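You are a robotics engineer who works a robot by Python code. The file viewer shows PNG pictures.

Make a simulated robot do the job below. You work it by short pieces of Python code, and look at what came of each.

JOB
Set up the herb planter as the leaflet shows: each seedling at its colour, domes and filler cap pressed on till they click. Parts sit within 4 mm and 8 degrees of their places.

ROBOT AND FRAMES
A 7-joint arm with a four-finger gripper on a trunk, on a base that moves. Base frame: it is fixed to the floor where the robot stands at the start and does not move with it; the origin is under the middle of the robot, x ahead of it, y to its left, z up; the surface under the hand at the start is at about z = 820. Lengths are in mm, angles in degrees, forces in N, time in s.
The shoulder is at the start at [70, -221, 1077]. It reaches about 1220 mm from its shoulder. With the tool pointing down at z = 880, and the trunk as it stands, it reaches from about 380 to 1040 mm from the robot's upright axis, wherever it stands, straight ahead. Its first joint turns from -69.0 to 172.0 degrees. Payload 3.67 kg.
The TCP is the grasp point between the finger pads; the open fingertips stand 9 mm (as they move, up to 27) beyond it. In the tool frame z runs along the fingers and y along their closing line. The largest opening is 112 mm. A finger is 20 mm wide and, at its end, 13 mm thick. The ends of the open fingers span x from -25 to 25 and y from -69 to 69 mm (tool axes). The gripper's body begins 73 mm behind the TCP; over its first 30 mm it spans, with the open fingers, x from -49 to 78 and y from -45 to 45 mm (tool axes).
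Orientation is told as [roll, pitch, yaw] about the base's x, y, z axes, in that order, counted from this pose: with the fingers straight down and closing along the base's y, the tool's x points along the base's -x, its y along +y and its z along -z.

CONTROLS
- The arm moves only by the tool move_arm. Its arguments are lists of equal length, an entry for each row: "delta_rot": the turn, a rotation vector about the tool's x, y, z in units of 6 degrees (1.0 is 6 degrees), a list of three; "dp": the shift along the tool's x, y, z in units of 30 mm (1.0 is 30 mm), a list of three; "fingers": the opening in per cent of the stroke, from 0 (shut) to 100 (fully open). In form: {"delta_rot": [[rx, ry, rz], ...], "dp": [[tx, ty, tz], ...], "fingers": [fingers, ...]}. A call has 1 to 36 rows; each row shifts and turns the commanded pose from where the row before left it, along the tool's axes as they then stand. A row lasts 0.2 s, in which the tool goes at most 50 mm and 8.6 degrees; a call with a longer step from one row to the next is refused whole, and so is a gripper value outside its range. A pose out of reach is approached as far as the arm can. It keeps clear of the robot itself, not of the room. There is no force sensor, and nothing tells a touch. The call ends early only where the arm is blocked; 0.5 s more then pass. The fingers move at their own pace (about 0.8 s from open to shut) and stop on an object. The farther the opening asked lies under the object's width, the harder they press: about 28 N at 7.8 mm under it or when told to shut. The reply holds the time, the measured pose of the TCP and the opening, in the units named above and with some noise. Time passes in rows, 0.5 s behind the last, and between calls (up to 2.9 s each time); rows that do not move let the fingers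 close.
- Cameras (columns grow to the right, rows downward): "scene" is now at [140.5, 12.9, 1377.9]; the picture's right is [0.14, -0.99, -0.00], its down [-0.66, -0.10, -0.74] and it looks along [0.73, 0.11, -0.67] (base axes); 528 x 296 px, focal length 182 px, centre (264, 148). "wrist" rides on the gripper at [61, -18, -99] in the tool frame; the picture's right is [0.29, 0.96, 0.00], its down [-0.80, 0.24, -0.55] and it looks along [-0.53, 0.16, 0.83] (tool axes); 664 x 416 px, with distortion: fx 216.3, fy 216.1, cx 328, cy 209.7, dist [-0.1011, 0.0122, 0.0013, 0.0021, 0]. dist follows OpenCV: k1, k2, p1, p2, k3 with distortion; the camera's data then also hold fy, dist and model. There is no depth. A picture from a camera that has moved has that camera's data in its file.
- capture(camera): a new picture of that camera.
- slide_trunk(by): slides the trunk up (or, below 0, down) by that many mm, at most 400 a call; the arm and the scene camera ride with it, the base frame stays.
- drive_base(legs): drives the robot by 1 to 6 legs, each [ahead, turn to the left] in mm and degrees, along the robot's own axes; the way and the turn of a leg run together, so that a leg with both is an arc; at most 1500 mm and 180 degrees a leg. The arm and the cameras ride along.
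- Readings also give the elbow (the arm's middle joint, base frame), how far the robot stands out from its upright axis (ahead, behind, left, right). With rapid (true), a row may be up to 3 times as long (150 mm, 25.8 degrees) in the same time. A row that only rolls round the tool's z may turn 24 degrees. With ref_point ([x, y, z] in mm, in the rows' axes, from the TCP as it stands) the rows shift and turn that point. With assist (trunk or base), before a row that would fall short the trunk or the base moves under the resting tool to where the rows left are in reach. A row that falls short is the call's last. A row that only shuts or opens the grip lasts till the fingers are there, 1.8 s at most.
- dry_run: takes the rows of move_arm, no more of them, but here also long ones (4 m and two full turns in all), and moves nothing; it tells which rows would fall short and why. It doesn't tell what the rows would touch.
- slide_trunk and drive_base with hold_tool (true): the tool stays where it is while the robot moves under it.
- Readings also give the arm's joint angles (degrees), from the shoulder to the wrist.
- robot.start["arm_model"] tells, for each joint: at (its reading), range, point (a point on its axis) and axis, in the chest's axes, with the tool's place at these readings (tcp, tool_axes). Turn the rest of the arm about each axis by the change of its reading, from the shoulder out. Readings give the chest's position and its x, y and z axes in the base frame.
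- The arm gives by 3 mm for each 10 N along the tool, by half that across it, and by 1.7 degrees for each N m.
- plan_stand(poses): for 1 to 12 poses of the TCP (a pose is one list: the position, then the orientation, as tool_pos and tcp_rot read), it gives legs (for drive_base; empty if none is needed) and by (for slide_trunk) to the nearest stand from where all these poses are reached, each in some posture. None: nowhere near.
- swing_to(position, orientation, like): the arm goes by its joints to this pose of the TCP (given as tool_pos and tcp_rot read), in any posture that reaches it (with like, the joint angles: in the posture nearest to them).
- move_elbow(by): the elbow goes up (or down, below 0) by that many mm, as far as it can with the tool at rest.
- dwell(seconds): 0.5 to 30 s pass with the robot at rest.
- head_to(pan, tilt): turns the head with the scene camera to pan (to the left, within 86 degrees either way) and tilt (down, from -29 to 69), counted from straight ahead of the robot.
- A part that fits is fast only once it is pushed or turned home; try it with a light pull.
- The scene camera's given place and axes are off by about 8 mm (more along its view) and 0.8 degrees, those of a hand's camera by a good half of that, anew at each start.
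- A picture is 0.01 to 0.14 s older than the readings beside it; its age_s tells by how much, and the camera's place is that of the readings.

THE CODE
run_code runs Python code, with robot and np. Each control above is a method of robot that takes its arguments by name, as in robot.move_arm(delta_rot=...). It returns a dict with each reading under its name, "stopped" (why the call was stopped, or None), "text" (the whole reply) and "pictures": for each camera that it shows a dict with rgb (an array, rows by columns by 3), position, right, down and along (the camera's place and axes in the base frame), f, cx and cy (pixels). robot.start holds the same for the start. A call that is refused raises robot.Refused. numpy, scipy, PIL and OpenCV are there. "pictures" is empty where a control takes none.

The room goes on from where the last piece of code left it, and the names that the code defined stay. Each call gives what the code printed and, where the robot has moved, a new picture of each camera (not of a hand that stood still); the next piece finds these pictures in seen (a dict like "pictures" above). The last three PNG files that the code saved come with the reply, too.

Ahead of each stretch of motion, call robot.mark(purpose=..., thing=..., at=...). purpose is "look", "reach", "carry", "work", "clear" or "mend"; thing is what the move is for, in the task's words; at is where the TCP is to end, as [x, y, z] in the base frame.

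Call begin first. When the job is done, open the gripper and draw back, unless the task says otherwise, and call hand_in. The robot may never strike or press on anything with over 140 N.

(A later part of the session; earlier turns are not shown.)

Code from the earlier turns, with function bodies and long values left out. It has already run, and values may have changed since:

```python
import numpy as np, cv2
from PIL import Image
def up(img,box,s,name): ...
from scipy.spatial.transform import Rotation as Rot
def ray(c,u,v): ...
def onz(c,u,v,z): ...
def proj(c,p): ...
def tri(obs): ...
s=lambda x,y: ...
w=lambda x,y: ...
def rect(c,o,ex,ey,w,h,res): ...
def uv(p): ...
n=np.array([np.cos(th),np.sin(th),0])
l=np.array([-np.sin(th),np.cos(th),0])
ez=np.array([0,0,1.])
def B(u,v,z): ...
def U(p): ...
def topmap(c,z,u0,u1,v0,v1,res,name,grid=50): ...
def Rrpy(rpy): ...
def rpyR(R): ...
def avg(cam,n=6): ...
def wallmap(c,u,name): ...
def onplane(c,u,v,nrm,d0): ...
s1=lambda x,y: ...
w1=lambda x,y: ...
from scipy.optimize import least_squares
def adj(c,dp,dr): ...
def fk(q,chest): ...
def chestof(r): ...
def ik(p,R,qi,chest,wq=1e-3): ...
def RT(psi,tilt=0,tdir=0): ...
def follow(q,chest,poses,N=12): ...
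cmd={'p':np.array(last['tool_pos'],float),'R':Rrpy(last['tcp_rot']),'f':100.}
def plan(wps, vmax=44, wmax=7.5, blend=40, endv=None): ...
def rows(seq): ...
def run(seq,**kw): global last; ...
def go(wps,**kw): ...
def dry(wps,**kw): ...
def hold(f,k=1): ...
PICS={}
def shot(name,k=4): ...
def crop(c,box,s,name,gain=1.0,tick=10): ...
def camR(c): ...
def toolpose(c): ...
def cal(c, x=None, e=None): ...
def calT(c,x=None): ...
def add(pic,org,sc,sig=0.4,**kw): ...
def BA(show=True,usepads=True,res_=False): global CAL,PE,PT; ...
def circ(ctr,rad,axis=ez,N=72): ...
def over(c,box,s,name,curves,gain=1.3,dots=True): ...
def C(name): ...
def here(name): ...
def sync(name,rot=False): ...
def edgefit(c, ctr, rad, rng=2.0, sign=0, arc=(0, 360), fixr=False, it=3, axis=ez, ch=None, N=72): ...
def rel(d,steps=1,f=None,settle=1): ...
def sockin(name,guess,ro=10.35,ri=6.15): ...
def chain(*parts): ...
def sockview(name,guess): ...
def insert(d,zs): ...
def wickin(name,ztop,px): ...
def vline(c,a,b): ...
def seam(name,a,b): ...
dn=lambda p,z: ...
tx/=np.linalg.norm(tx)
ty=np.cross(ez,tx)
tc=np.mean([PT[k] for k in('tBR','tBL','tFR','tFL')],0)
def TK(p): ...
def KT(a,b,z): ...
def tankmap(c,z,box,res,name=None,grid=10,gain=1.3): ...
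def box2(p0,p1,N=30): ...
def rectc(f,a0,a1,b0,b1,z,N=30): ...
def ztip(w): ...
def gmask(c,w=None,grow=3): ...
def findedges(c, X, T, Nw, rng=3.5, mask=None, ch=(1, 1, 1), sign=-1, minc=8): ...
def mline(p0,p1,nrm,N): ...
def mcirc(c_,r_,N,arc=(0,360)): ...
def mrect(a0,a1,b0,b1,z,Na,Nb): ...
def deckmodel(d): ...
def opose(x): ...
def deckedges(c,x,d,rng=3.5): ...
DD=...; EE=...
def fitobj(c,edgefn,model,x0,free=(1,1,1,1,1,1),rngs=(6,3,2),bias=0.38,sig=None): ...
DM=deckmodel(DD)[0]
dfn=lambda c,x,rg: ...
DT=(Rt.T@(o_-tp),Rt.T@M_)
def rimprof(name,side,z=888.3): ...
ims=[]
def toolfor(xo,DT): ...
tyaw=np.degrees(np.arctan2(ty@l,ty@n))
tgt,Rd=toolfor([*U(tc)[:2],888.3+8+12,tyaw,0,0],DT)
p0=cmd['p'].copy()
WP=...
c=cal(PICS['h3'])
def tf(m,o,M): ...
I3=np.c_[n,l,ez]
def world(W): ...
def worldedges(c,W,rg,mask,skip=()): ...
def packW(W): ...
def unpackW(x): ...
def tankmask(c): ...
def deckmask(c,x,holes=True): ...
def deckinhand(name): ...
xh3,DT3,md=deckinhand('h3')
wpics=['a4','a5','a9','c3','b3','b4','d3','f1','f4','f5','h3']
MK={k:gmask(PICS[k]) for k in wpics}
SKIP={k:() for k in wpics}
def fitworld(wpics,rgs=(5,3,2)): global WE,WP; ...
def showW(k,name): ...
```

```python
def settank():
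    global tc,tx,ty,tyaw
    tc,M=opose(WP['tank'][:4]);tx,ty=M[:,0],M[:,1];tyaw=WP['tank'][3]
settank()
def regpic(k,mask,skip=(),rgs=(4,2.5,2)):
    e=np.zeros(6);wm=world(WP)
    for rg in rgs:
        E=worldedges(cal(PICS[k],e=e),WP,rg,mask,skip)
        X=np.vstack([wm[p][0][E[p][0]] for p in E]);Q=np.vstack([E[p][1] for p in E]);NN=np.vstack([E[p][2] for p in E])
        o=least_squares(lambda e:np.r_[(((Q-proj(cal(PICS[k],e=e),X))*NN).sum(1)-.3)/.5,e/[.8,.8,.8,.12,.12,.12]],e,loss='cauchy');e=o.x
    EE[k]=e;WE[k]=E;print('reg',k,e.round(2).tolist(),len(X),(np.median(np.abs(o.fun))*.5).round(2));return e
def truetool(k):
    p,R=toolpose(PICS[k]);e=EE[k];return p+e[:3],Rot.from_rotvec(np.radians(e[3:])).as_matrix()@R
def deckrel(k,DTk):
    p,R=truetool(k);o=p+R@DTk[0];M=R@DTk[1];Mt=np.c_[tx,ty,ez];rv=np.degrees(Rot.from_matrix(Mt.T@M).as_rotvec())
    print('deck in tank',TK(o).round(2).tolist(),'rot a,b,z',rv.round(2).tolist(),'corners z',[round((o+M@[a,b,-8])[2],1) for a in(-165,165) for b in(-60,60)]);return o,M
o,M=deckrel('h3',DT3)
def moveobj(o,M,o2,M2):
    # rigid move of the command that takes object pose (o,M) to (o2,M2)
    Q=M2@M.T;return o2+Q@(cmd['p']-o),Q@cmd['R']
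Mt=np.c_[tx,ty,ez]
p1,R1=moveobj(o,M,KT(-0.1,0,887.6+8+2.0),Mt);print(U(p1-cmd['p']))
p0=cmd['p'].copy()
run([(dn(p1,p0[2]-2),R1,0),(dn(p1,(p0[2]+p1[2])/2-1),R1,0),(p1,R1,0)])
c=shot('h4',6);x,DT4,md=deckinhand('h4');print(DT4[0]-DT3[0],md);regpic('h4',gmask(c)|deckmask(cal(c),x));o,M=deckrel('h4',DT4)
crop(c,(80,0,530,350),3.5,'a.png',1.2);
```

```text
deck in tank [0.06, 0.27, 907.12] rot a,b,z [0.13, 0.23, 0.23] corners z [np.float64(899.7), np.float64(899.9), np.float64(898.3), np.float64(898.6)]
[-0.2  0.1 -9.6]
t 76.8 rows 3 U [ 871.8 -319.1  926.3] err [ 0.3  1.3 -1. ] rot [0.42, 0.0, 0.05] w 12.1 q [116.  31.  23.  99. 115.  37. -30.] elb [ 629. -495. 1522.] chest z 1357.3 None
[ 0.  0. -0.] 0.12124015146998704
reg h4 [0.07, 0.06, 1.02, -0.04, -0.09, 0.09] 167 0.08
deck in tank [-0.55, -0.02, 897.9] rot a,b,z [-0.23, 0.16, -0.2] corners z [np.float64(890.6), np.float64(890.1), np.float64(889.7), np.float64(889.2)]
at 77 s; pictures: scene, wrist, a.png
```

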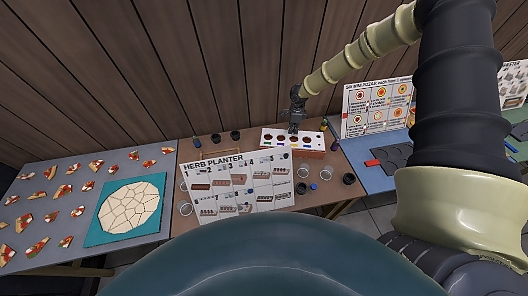

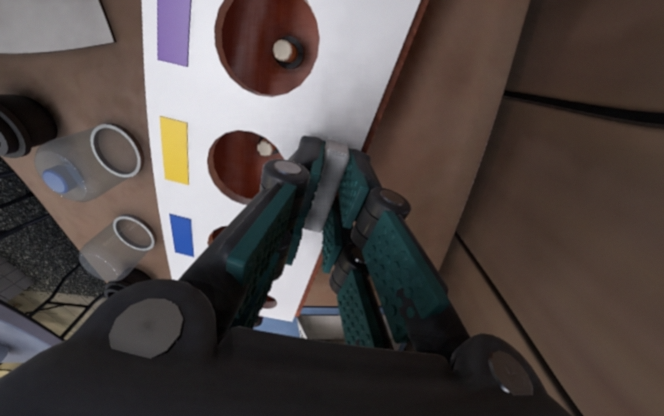

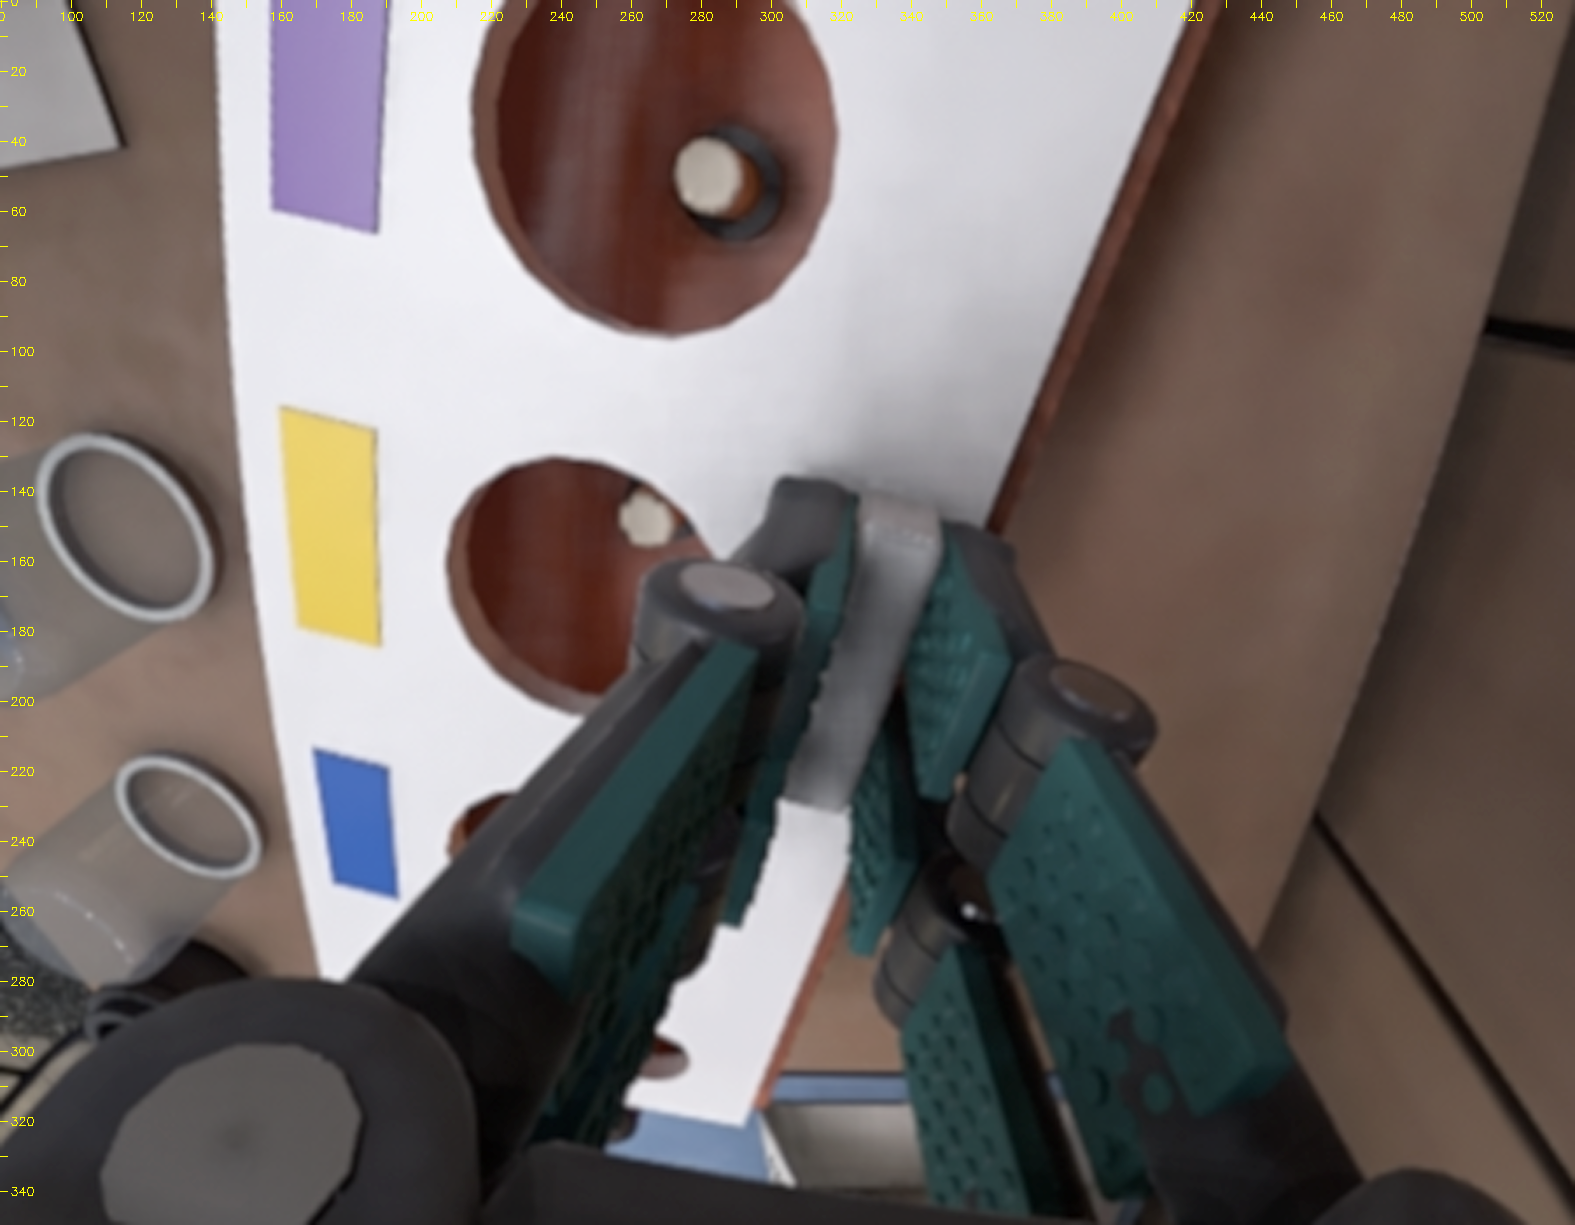

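```python
robot.mark(purpose="work",thing="deck into the tank",at=(cmd['p']-12*ez).tolist())
Mh=Rot.from_rotvec(Rot.from_matrix(Mt@M.T).as_rotvec()*.7).as_matrix()@M
p1,R1=moveobj(o,M,KT(-0.1,0,TK(o)[2]),Mh)
run([(p1-ez*z,R1,0) for z in (0.5,2.5,5,7)])
c=shot('h5',6);x,DT5,md=deckinhand('h5');print(DT5[0]-DT3[0],np.degrees(Rot.from_matrix(DT5[1]@DT3[1].T).as_rotvec()).round(2).tolist(),md);regpic('h5',gmask(c)|deckmask(cal(c),x));o,M=deckrel('h5',DT5)
crop(c,(80,0,530,350),3.5,'a.png',1.2);
```

```text
t 78.2 rows 4 U [ 871.4 -319.6  920.1] err [ 0.1  1.1 -0.3] rot [0.0, -0.01, -0.08] w 12.1 q [115.  30.  22.  99. 114.  37. -30.] elb [ 630. -496. 1520.] chest z 1357.3 None
[-0.  -0.   0.1] [-0.1, -0.02, -0.02] 0.13283490921276572
reg h5 [-0.26, 0.44, 0.17, -0.03, 0.04, 0.07] 190 0.1
deck in tank [0.36, -0.97, 890.94] rot a,b,z [0.11, -0.33, -0.15] corners z [np.float64(881.9), np.float64(882.1), np.float64(883.8), np.float64(884.0)]
at 78 s; pictures: scene, wrist, a.png
```

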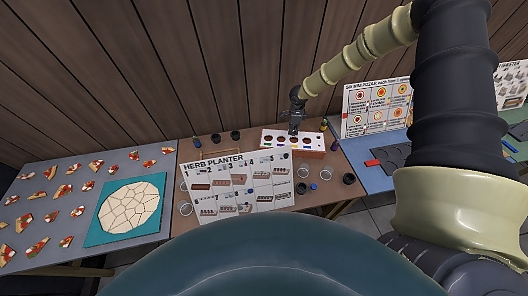

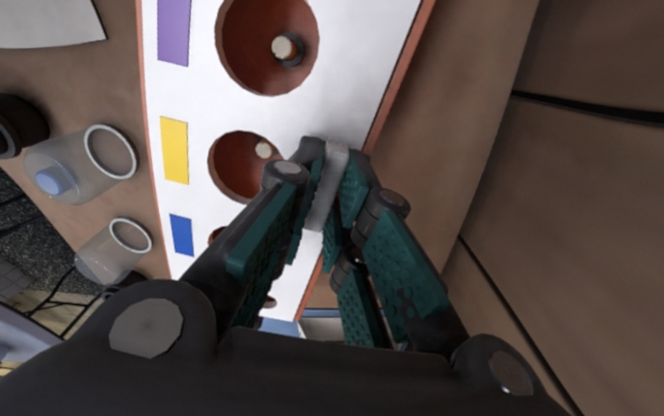

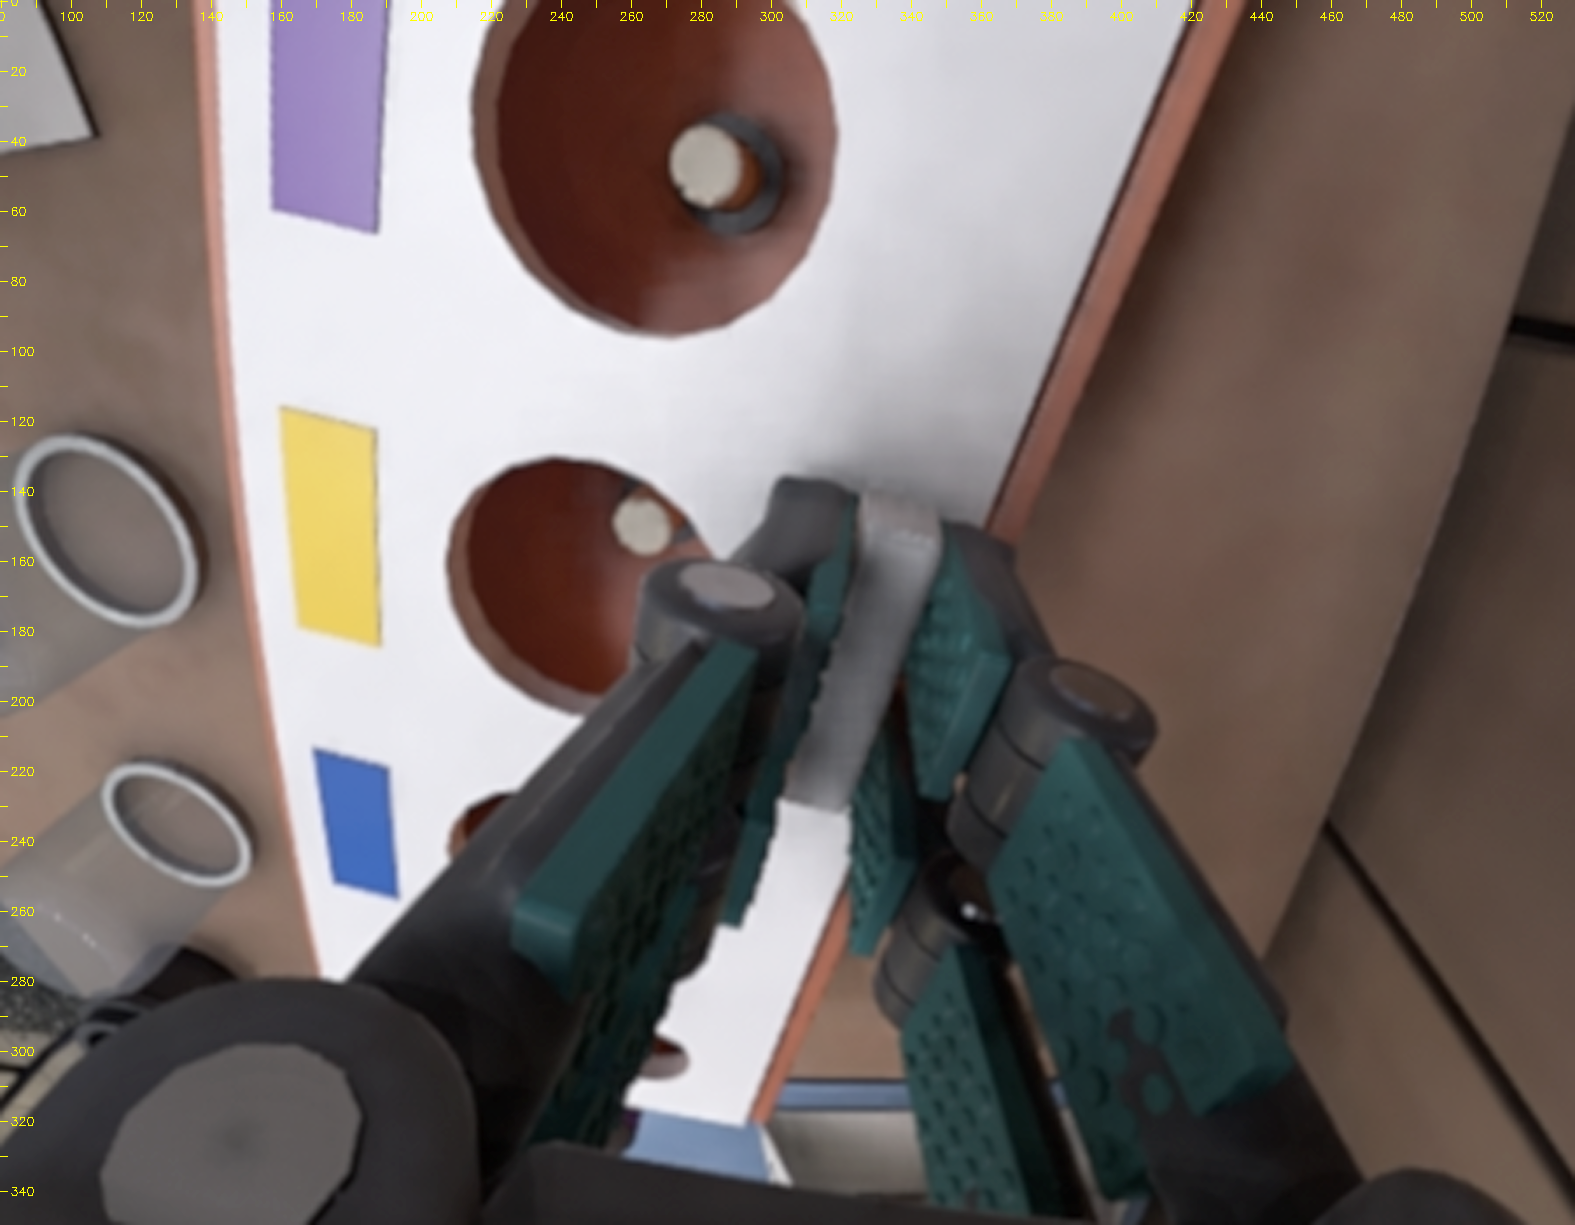

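```python
p1=cmd['p']+ty*.5
run([(p1-ez*z,cmd['R'],0) for z in (3,6,8.5)])
c=shot('h6',6);x,DT6,md=deckinhand('h6');print(DT6[0]-DT3[0],np.degrees(Rot.from_matrix(DT6[1]@DT3[1].T).as_rotvec()).round(2).tolist(),md);regpic('h6',gmask(c)|deckmask(cal(c),x));o,M=deckrel('h6',DT6)
crop(c,(80,0,530,350),3.5,'a.png',1.2);
```

```text
t 79.0 rows 3 U [ 872.1 -319.5  914.3] err [0.3 1.3 2.4] rot [0.16, -0.17, -0.08] w 12.1 q [114.  30.  22.  98. 114.  36. -30.] elb [ 631. -493. 1514.] chest z 1357.4 None
[-0.  -0.   0.2] [0.22, -0.01, -0.03] 0.13464345260563024
reg h6 [0.13, -0.07, 1.14, -0.1, 0.03, 0.04] 186 0.08
deck in tank [-0.13, 0.17, 886.12] rot a,b,z [-0.11, -0.15, -0.16] corners z [np.float64(877.8), np.float64(877.6), np.float64(878.7), np.float64(878.4)]
at 79 s; pictures: scene, wrist, a.png
```

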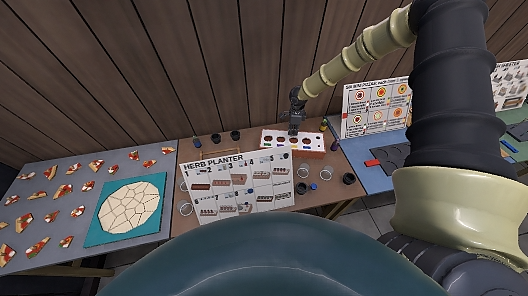

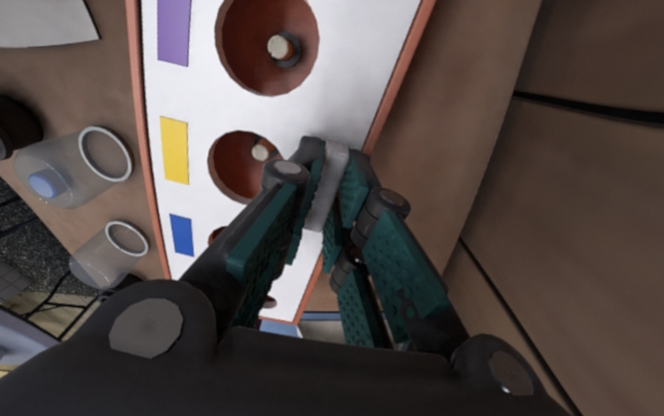

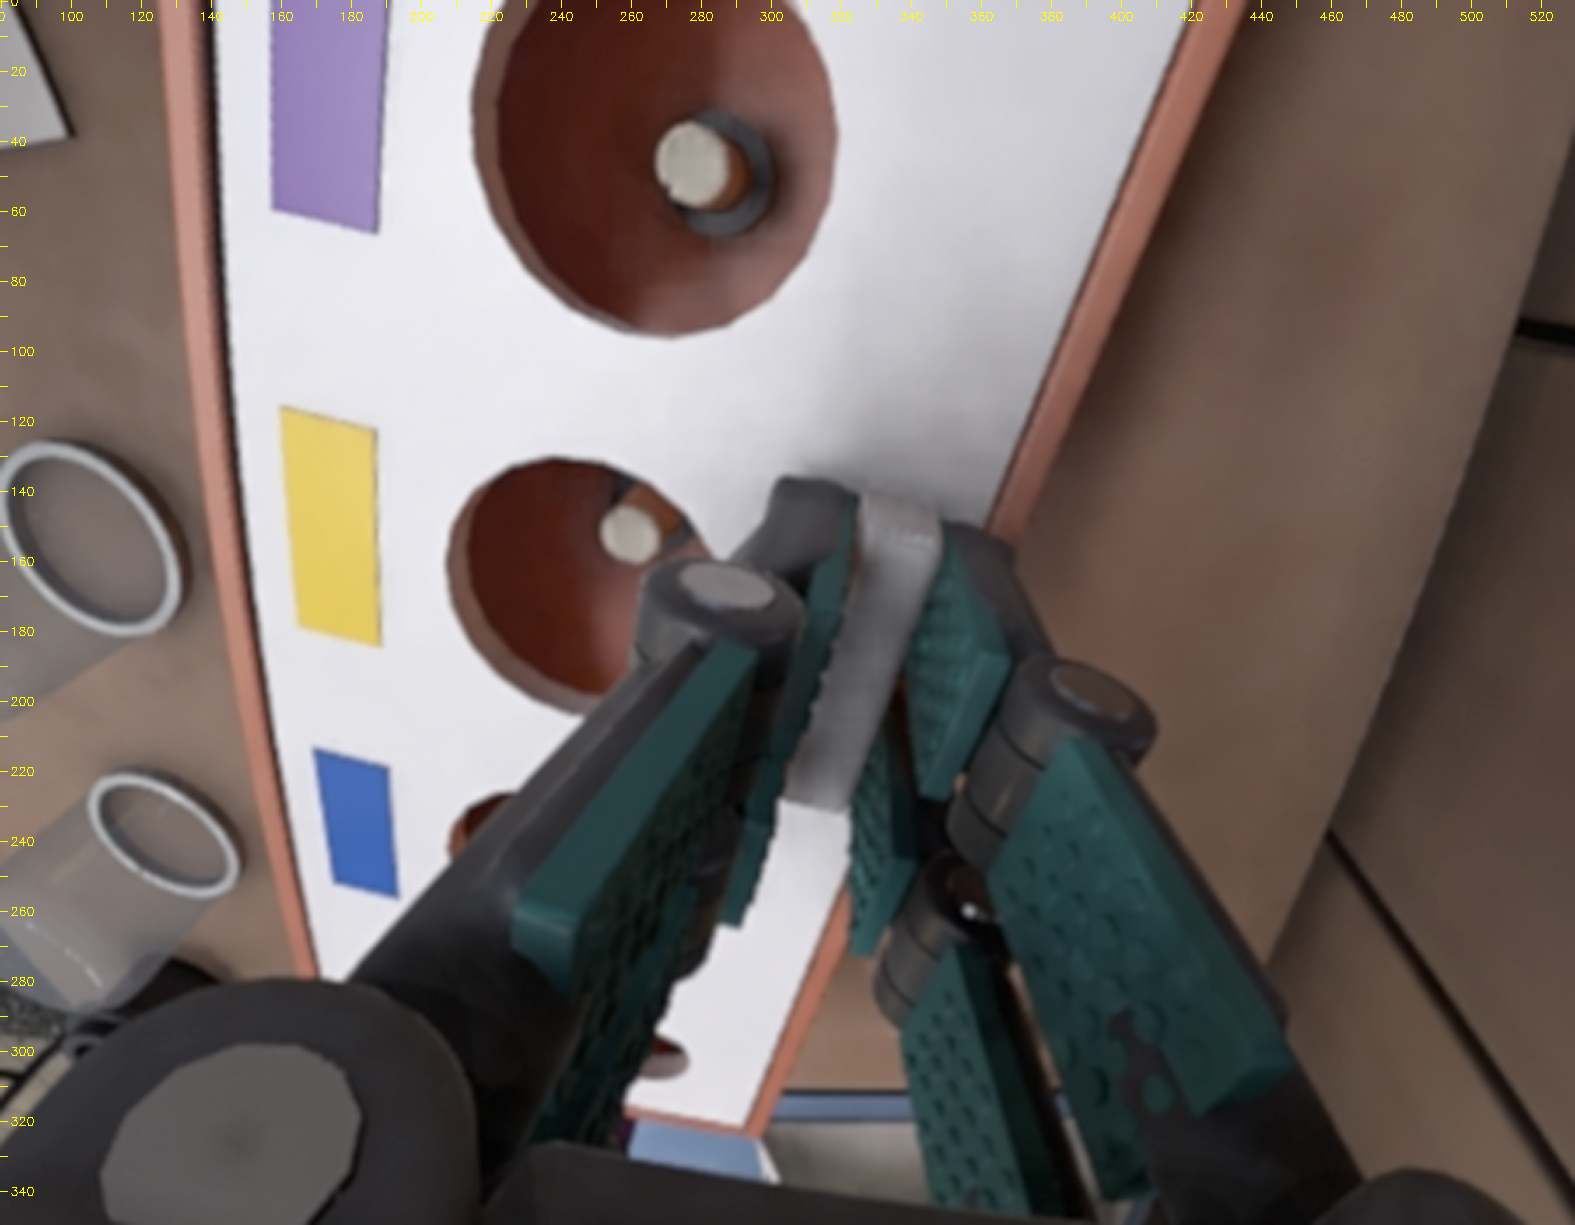

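```python
def CE(k): return cal(PICS[k],e=EE.get(k,PE.get(k)))
def potcurves(p,g):
    rb,rc,rf,hf,tf_,ro,H=g
    return [circ(p,rb),circ(p,rc),circ(p-hf*ez,rf),circ(p-(hf+tf_)*ez,rf),circ(p-H*ez,ro)]
P3=tri([(CE('a4'),20+198.5/6-.5,150+299.5/6-.5),(CE('f2'),380+487.5/4-.5,100+386.5/4-.5)]);print(U(P3[0]),P3[1])
POT={}
for nm,k,px in (('P1','h2',(452.3,221.7)),('P1','h1',(430,201)),('P2','b1',(551,309)),('P2','c1',(584,277)),('P2','c2',(622,305)),('P3','f2',(501.4,196)),('P3','f3',(527,214)),('P4','f3',(213,215))):
    c=CE(k);p=onz(c,*px,863.5);e=edgefit(c,p,18.7,rng=3.5,sign=1,ch=[0,0,1]);print(nm,k,U(p),U(e[0]),e[1].round(2),round(e[2],2));POT.setdefault(nm,[]).append(e[0])
g=[18.7,24.5,29,10,3,23,43.5]
a=over(CE('f2'),(445,145,540,230),8,None,potcurves(POT['P3'][0],g),2.0);b=over(CE('c2'),(545,240,664,325),8,None,potcurves(POT['P2'][2],g),2.2)
Image.fromarray(np.hstack([a,b])).save('a.png')
```

```text
[ 570.2 -278.   863. ] [0.24806547140913177, 0.276559619739937]
P1 h2 [961.  100.9 863.5] [962.   99.4 863.5] 19.02 0.03
P1 h1 [962.3 102.2 863.5] [962.3  99.9 863.5] 18.92 0.15
P2 b1 [948.7  -9.3 863.5] [946.9  -9.1 863.5] 19.73 0.48
P2 c1 [957.  -10.  863.5] [957.8 -11.  863.5] 18.89 0.13
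P2 c2 [954.8  -7.8 863.5] [956.5 -10.7 863.5] 18.79 0.16
P3 f2 [ 569.7 -278.3  863.5] [ 571.2 -277.7  863.5] 18.85 0.04
P3 f3 [ 569.2 -278.2  863.5] [ 569.1 -279.5  863.5] 18.82 0.03
P4 f3 [ 567.  -513.8  863.5] [ 568.8 -515.2  863.5] 18.64 0.13
at 79 s; pictures: a.png
```

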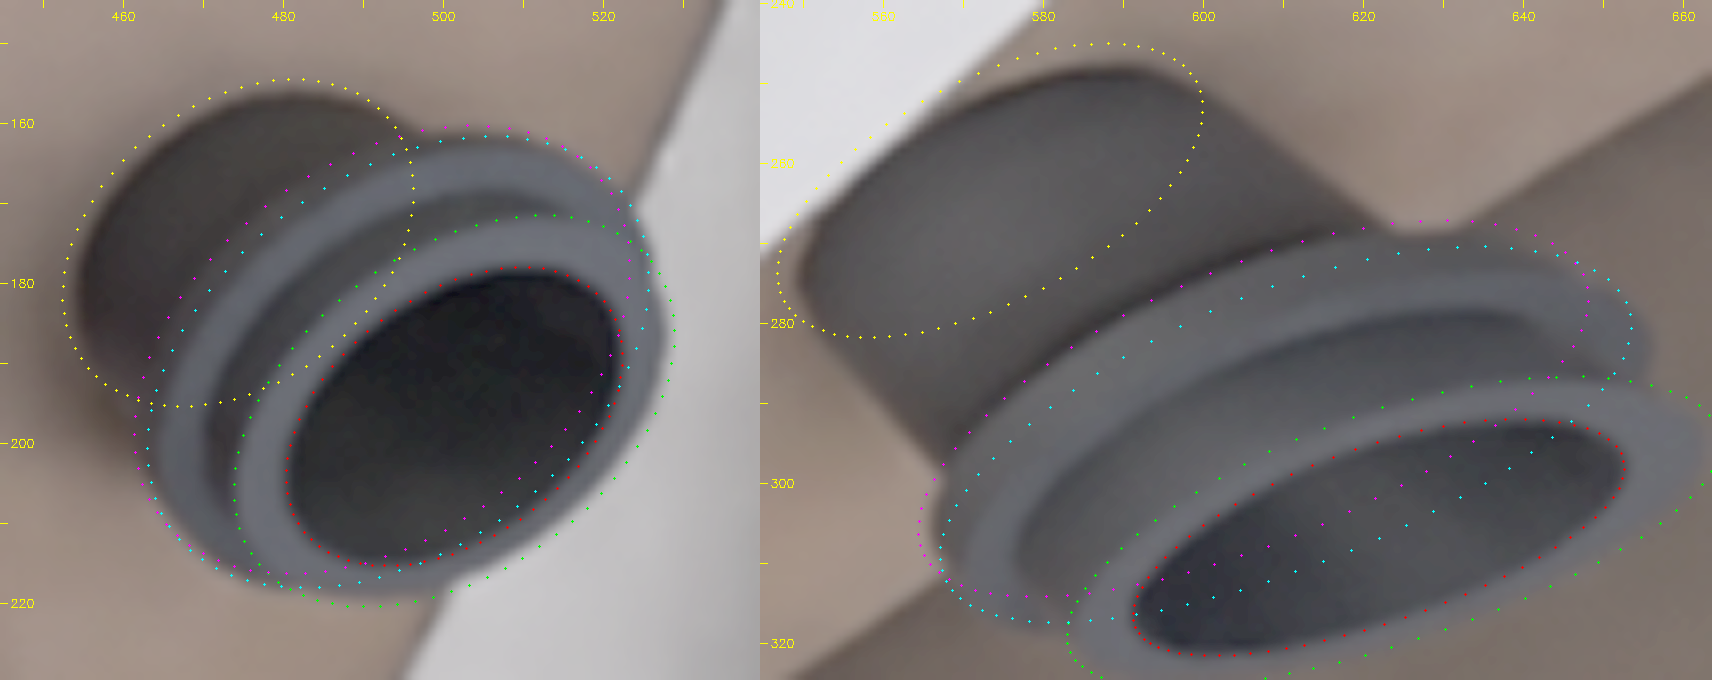

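```python
def ztip(w): return 26-(69-np.sqrt(69**2-(min(w,112.3)/2-10)**2))
robot.mark(purpose="clear",thing="deck",at=(cmd['p']+40*ez).tolist())
run([(cmd['p']+2*ez,cmd['R'],20)]*3)
Rg=RT(-90); pot=B(957.2,-10.8,863); gP=dn(pot,880); pre=gP+28*ez
robot.mark(purpose="reach",thing="first pot",at=gP.tolist())
p0=cmd['p'].copy()
run(chain(('go',[(dn(p0,965),None,None),(dn(gP,960),Rg,57),(pre,Rg,57)]),('f',57)))
c=shot('p1'); print(U(toolpose(c)[0]),U(pre))
def potin(k,guess,z=863):
    c=cal(PICS[k]);tp,Rt=toolpose(PICS[k]);e=edgefit(c,dn(guess,z),18.9,rng=4,sign=1,ch=[0,0,1],arc=parc(k,guess,19));
    print('pot',U(e[0]),'r',e[1].round(2),'res',round(e[2],2),'in tool',Rt.T@(e[0]-tp));return e[0],Rt.T@(e[0]-tp),e[1]
def parc(k,ctr,r_,c=None):
    c=cal(PICS[k]) if c is None else c;m=gmask(PICS[k],grow=2);t=np.arange(0,360,5);q=proj(c,ctr+r_*(np.cos(np.radians(t))[:,None]*n+np.sin(np.radians(t))[:,None]*l))
    ok=[0<=x<664 and 0<=y<416 and not m[int(y),int(x)] for x,y in q];return [(a,a+5) for a,o in zip(t,ok) if o]
pp,pt,r_=potin('p1',pot)
g=[19,24,29,8,3.5,22.5,42]
over(cal(c),(240,90,440,260),6,'a.png',potcurves(pp,g),2.0);
```

```text
t 79.7 rows 3 U [ 872.1 -318.8  913.8] err [ 0.2  2.  -0.1] rot [0.23, -0.29, -0.08] w 21.6 q [114.  30.  22.  99. 114.  36. -30.] elb [ 632. -496. 1513.] chest z 1357.3 None
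t 82.6 rows 12 U [955.7  -8.9 906.8] err [-1.5  1.9 -1.2] rot [0.0, -0.1, 0.1] w 64.0 q [103.   7.  38.  79. 120.  46. -37.] elb [ 714. -278. 1444.] chest z 1355.7 None
[955.9 -10.1 907.8] [957.2 -10.8 908. ]
pot [961.5 -11.1 863. ] r 19.04 res 0.01 in tool [-1.2  5.7 44.8]
at 83 s; pictures: scene, wrist, a.png
```

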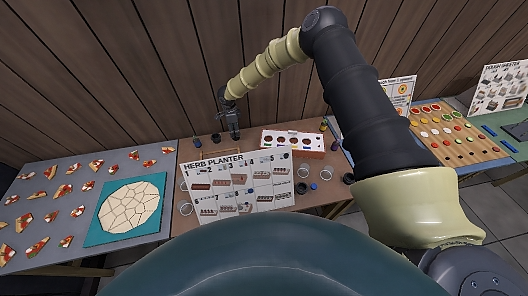

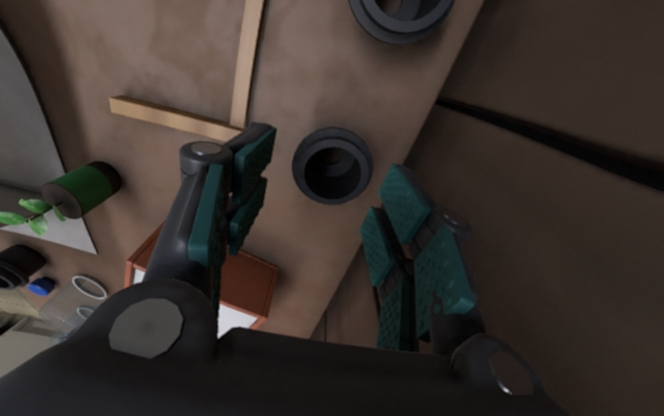

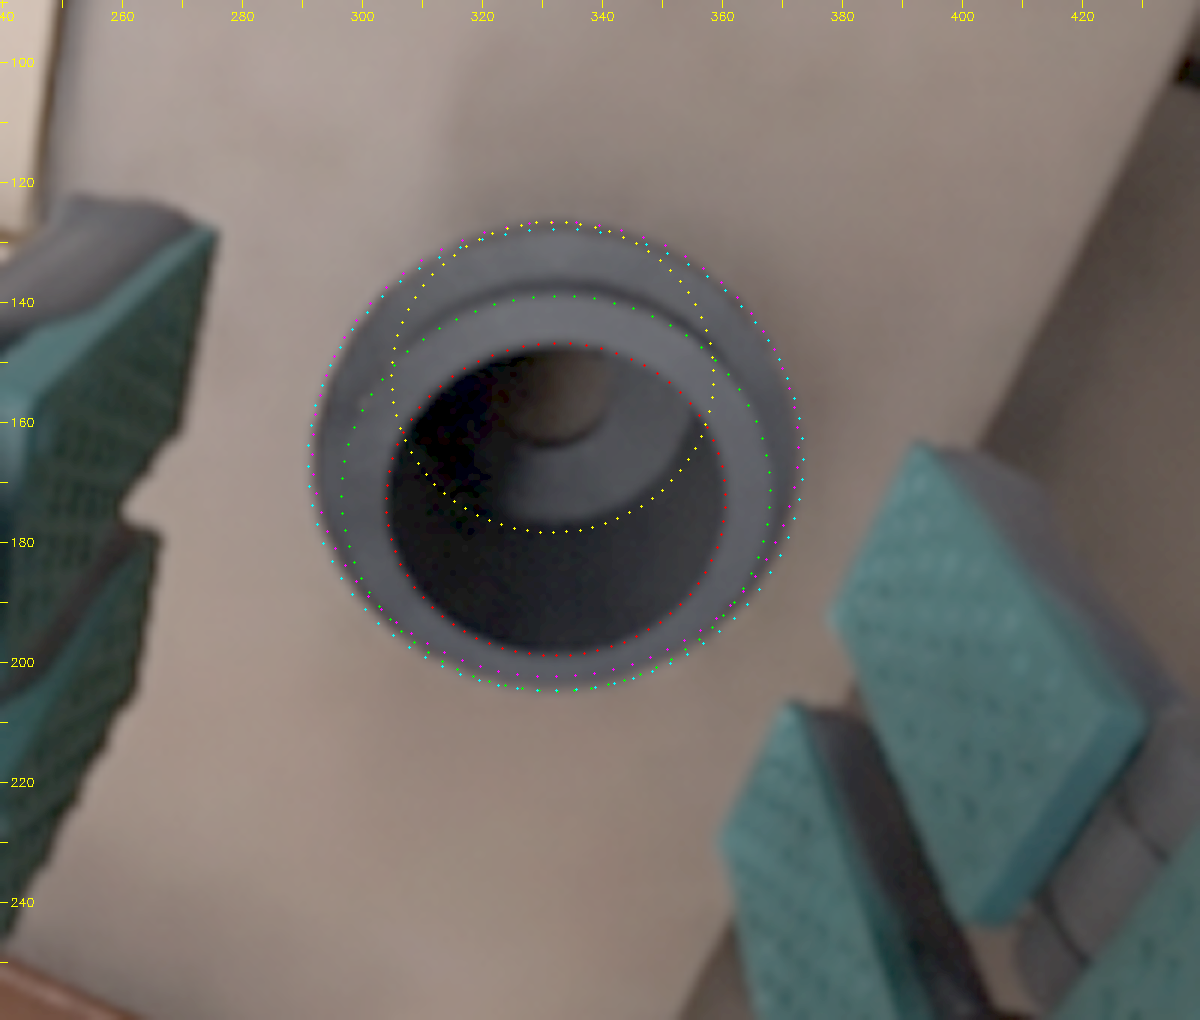

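```python
pp,pt,r_=potin('p1',pot,861.7)
Rt=toolpose(PICS['p1'])[1]; d=Rt@(pt-[0,0,17.0]); p0=cmd['p'].copy()
run(chain(('go',[(p0+dn(d,-8),None,None),(p0+d,None,55)],dict(vmax=20,blend=5)),('f',55),('f',34)))
c=shot('p2'); print(U(toolpose(c)[0]))
pp,pt,r_=potin('p2',pp,861.7); g=[19,24,29,8,3.5,22.5,41.5]
over(cal(c),(240,90,440,260),6,'a.png',potcurves(pp,g),2.0);
```

```text
pot [961.7 -11.7 861.7] r 19.22 res 0.01 in tool [-1.7  5.9 46.1]
t 84.1 rows 6 U [962.   -9.4 877.9] err [-1.1  3.  -1. ] rot [-0.1, -0.0, 0.1] w 56.4 q [101.   6.  38.  76. 121.  46. -38.] elb [ 719. -271. 1426.] chest z 1355.1 None
[962.4 -10.9 877.4]
pot [962.1 -11.4 861.7] r 19.2 res 0.01 in tool [-0.5 -0.3 15.7]
at 84 s; pictures: scene, wrist, a.png
```

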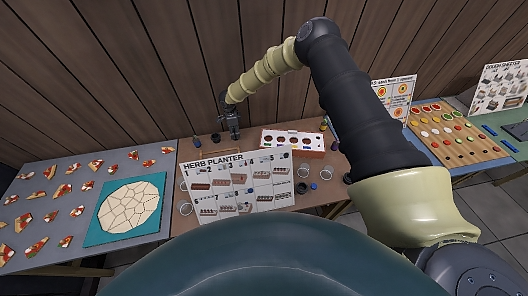

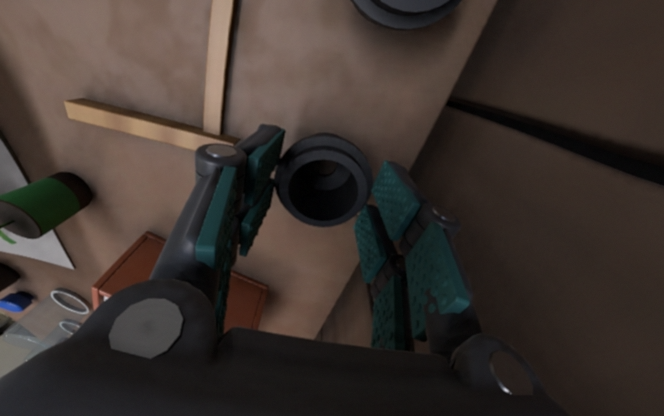

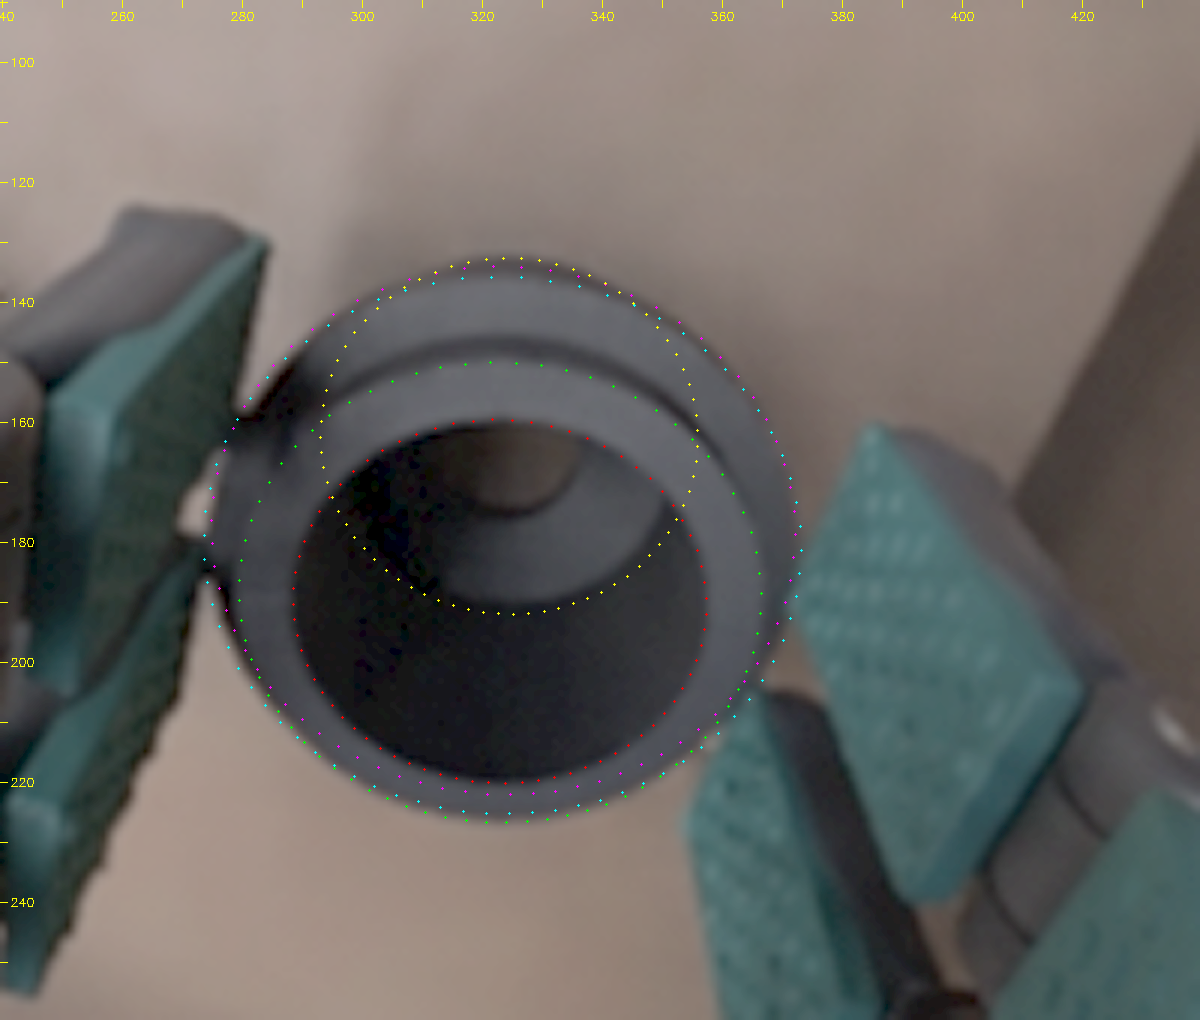

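```python
robot.mark(purpose="mend",thing="first pot",at=(cmd['p']+3*ez).tolist())
p1=cmd['p']+2.8*ez-Rt@[0.3,0.2,0]
run([(cmd['p'],cmd['R'],55),(p1,cmd['R'],55),(p1,cmd['R'],55),(p1,cmd['R'],34)])
c=shot('p3'); print(U(toolpose(c)[0]))
pp,pt,r_=potin('p3',pp,861.7)
over(cal(c),(240,90,440,260),6,'a.png',potcurves(pp,g),2.0);
```

```text
t 86.5 rows 4 U [961.9 -10.8 881.8] err [-1.   2.   0.2] rot [0.1, 0.1, 0.3] w 46.6 q [101.   6.  38.  76. 121.  46. -38.] elb [ 719. -275. 1424.] chest z 1355.1 None
[962.  -11.4 882.9]
pot [961.8 -12.4 861.7] r 19.44 res 0.01 in tool [-1.1 -0.2 21.2]
at 87 s; pictures: scene, wrist, a.png
```

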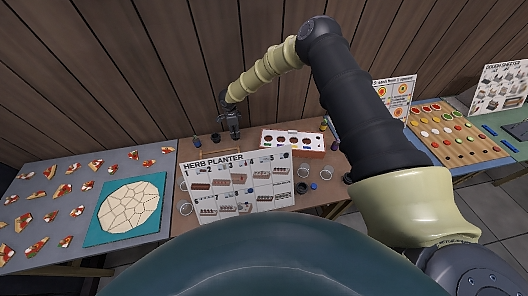

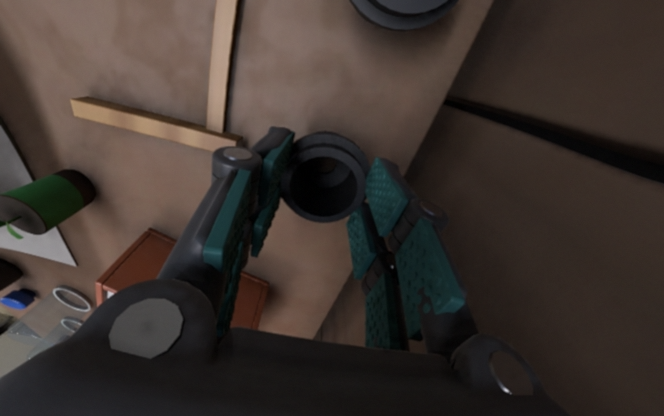

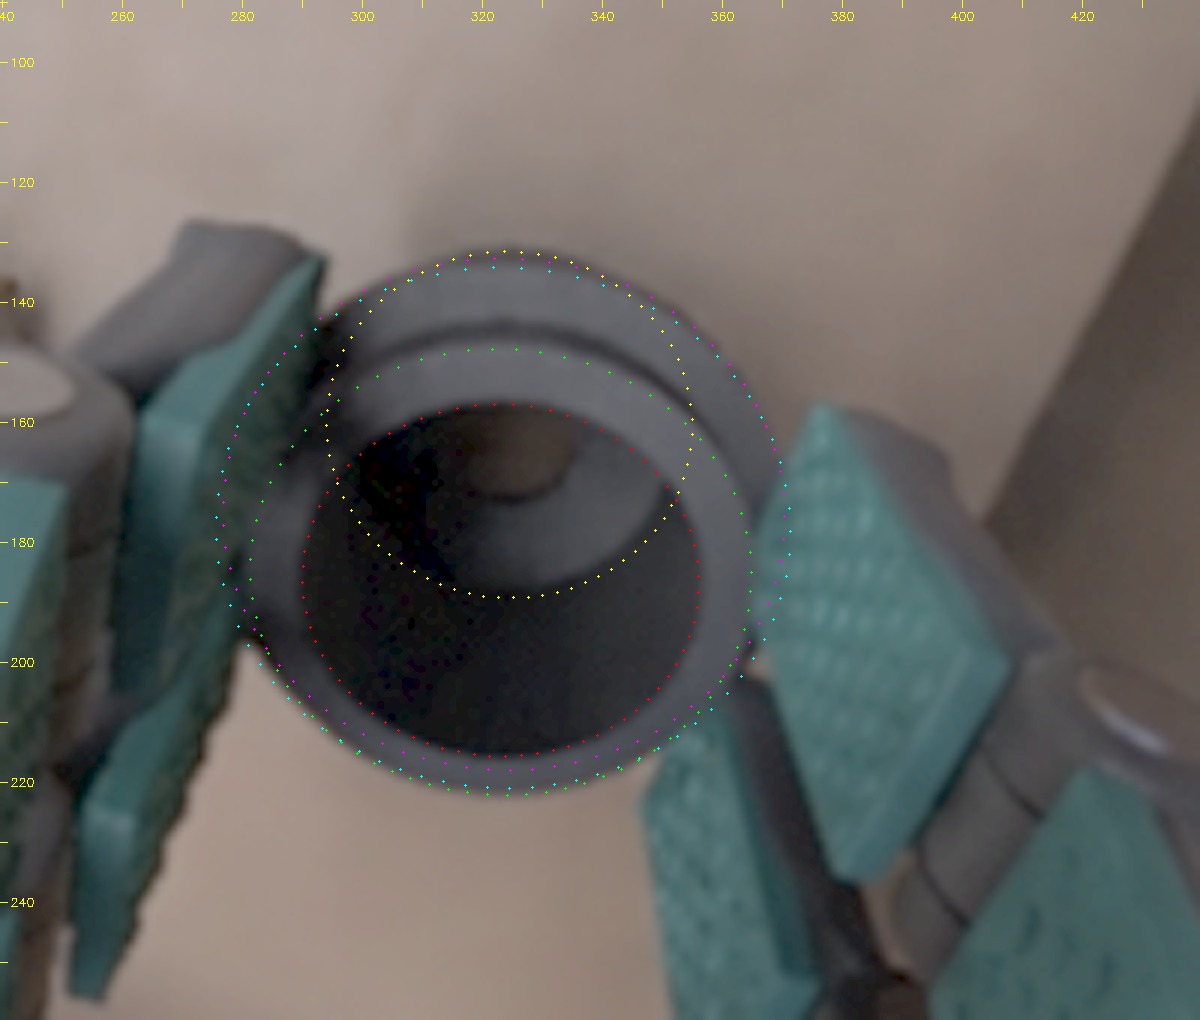

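```python
def potin(k,guess_t,r0=19.1):
    # pot's top centre in the tool frame, depth from the bore's known size
    ct=calT(PICS[k]);p=np.array(guess_t,float);m=gmask(PICS[k],grow=1)
    for it in range(3):
        X,T,Nw=mcirc(p,r0,72);i,q,nn=findedges(ct,X,T,Nw,(6,3,2)[it],m,(0,0,1),1,2)
        o=least_squares(lambda y:((q-proj(ct,X[i]-p+y))*nn).sum(1)/.4,p,loss='cauchy');p=o.x
    return p,len(i),np.median(np.abs(o.fun))*.4
pt,N,md=potin('p3',[-.5,0,19.2]);print(pt,N,md)
DP=np.array([*U(KT(-0.1,0.15,886.1)),tyaw-0.15,0,0])
def hole(k,z=886.1): o,M=opose(DP);return dn(o+M@[DD[2]+68*k,0,0],z)
Rp=RT(-18); tgt=hole(2)+ez*(4+41.5)-Rp@pt
robot.mark(purpose="carry",thing="first pot",at=(tgt-35*ez).tolist())
p0=cmd['p'].copy()
run(chain(('go',[(dn(p0,992),None,None),(dn(tgt,992),Rp,None),(tgt,Rp,None)],dict(blend=28)),('f',34)))
def deckreg(k,extra=None,rgs=(5,3,2),sig=(1,1,1,.15,.15,.15)):
    # camera pose error from the seated deck's edges
    X,T,Nw,sg=deckmodel(DD);o,M=opose(DP);X=X@M.T+o;T=T@M.T;Nw=Nw@M.T;m=gmask(PICS[k]);e=np.zeros(6)
    keep=np.arange(len(X))>=168   # holes and labels; the outer edge is partly hidden by the rim
    if extra is not None: m=m|extra
    wm=world(WP)
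    for rg in rgs:
        c=cal(PICS[k],e=e);XX=[];Q=[];NN=[]
        ii=np.where(keep&(sg==1)&~DSKIP)[0];i,q,nn=findedges(c,X[ii],T[ii],Nw[ii],rg,m,(0,0,1),1,8);XX.append(X[ii][i]);Q.append(q);NN.append(-nn)
        E=worldedges(c,WP,rg,m,WSKIP)
        for p in E: XX.append(wm[p][0][E[p][0]]);Q.append(E[p][1]);NN.append(E[p][2])
        nd=len(Q[0]);XX=np.vstack(XX);Q=np.vstack(Q);NN=np.vstack(NN);wt=np.r_[np.full(nd,.4),np.full(len(Q)-nd,.8)]
        oo=least_squares(lambda e:np.r_[(((Q-proj(cal(PICS[k],e=e),XX))*NN).sum(1)-.35)/wt,e/sig],e,loss='cauchy');e=oo.x
    EE[k]=e;RG[k]=(XX,Q);print('reg',k,e.round(2).tolist(),nd,len(Q),np.median(np.abs(oo.fun[:len(Q)]*wt)).round(2));return e
RG={};DSKIP=np.zeros(len(DM),bool);WSKIP=['w1','w2','w3','w4','tif','tib','til','tir']
def cylmask(c,pts_):
    m=np.zeros((416,664),np.uint8);Pq=np.vstack(pts_);d=Pq-c['position'];ok=d@c['along']/np.linalg.norm(d,axis=1)>.35
    if ok.sum()>2: cv2.fillConvexPoly(m,cv2.convexHull(np.clip(proj(c,Pq[ok]),-500,1200).astype(np.int32)),1)
    return cv2.dilate(m,np.ones((7,7),np.uint8))>0
def handlemask(c): return cylmask(c,[np.array([KT(a,b,z) for a in(-26,26) for b in(39,54) for z in(886,907)])])
def showreg(k,name,curves=()):
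    c=CE(k);im=cv2.resize(np.clip(255*(c['rgb']/255.)**(1/1.3),0,255).astype(np.uint8),None,fx=2.4,fy=2.4,interpolation=cv2.INTER_CUBIC)
    for q,q2 in zip(RG[k][1],proj(c,RG[k][0])): cv2.circle(im,tuple(((q+.5)*2.4).astype(int).tolist()),2,(0,255,0) if np.linalg.norm(q-q2)<1 else (255,0,0),-1)
    for cu in curves:
        for q in proj(c,cu): cv2.circle(im,tuple(((q+.5)*2.4).astype(int).tolist()),1,(0,255,255),-1)
    Image.fromarray(im).save(name)
c=shot('p4');pt2,N,md=potin('p4',pt);print('pot in tool',pt2,N,md)
deckreg('p4',cylmask(calT(c),[circ(pt2+[0,0,8],29.5),circ(pt2,24),circ(pt2+[0,0,41.5],23)])|handlemask(cal(c)))
tp,Rt=truetool('p4');pb=tp+Rt@(pt2+[0,0,41.5]);print('pot bottom - hole',TK(pb)-TK(hole(2)))
showreg('p4','a.png',[circ(hole(2),24.4)])
```

```text
[-0.1 -0.4 19.2] 70 0.12168608681240106
t 90.2 rows 16 U [ 823.9 -313.2  949.3] err [-1.3  0.1 -1.5] rot [0.03, -0.22, 0.2] w 46.6 q [ 115.   41.   32.  107.   99.   46. -109.] elb [ 584. -570. 1498.] chest z 1357.4 None
pot in tool [-0.1 -0.4 19.1] 66 0.12155159398487636
reg p4 [-1.74, -1.86, 2.2, 0.06, 0.18, -0.15] 145 215 0.35
pot bottom - hole [ 1.8 -1.6  5.7]
at 90 s; pictures: scene, wrist, a.png
```

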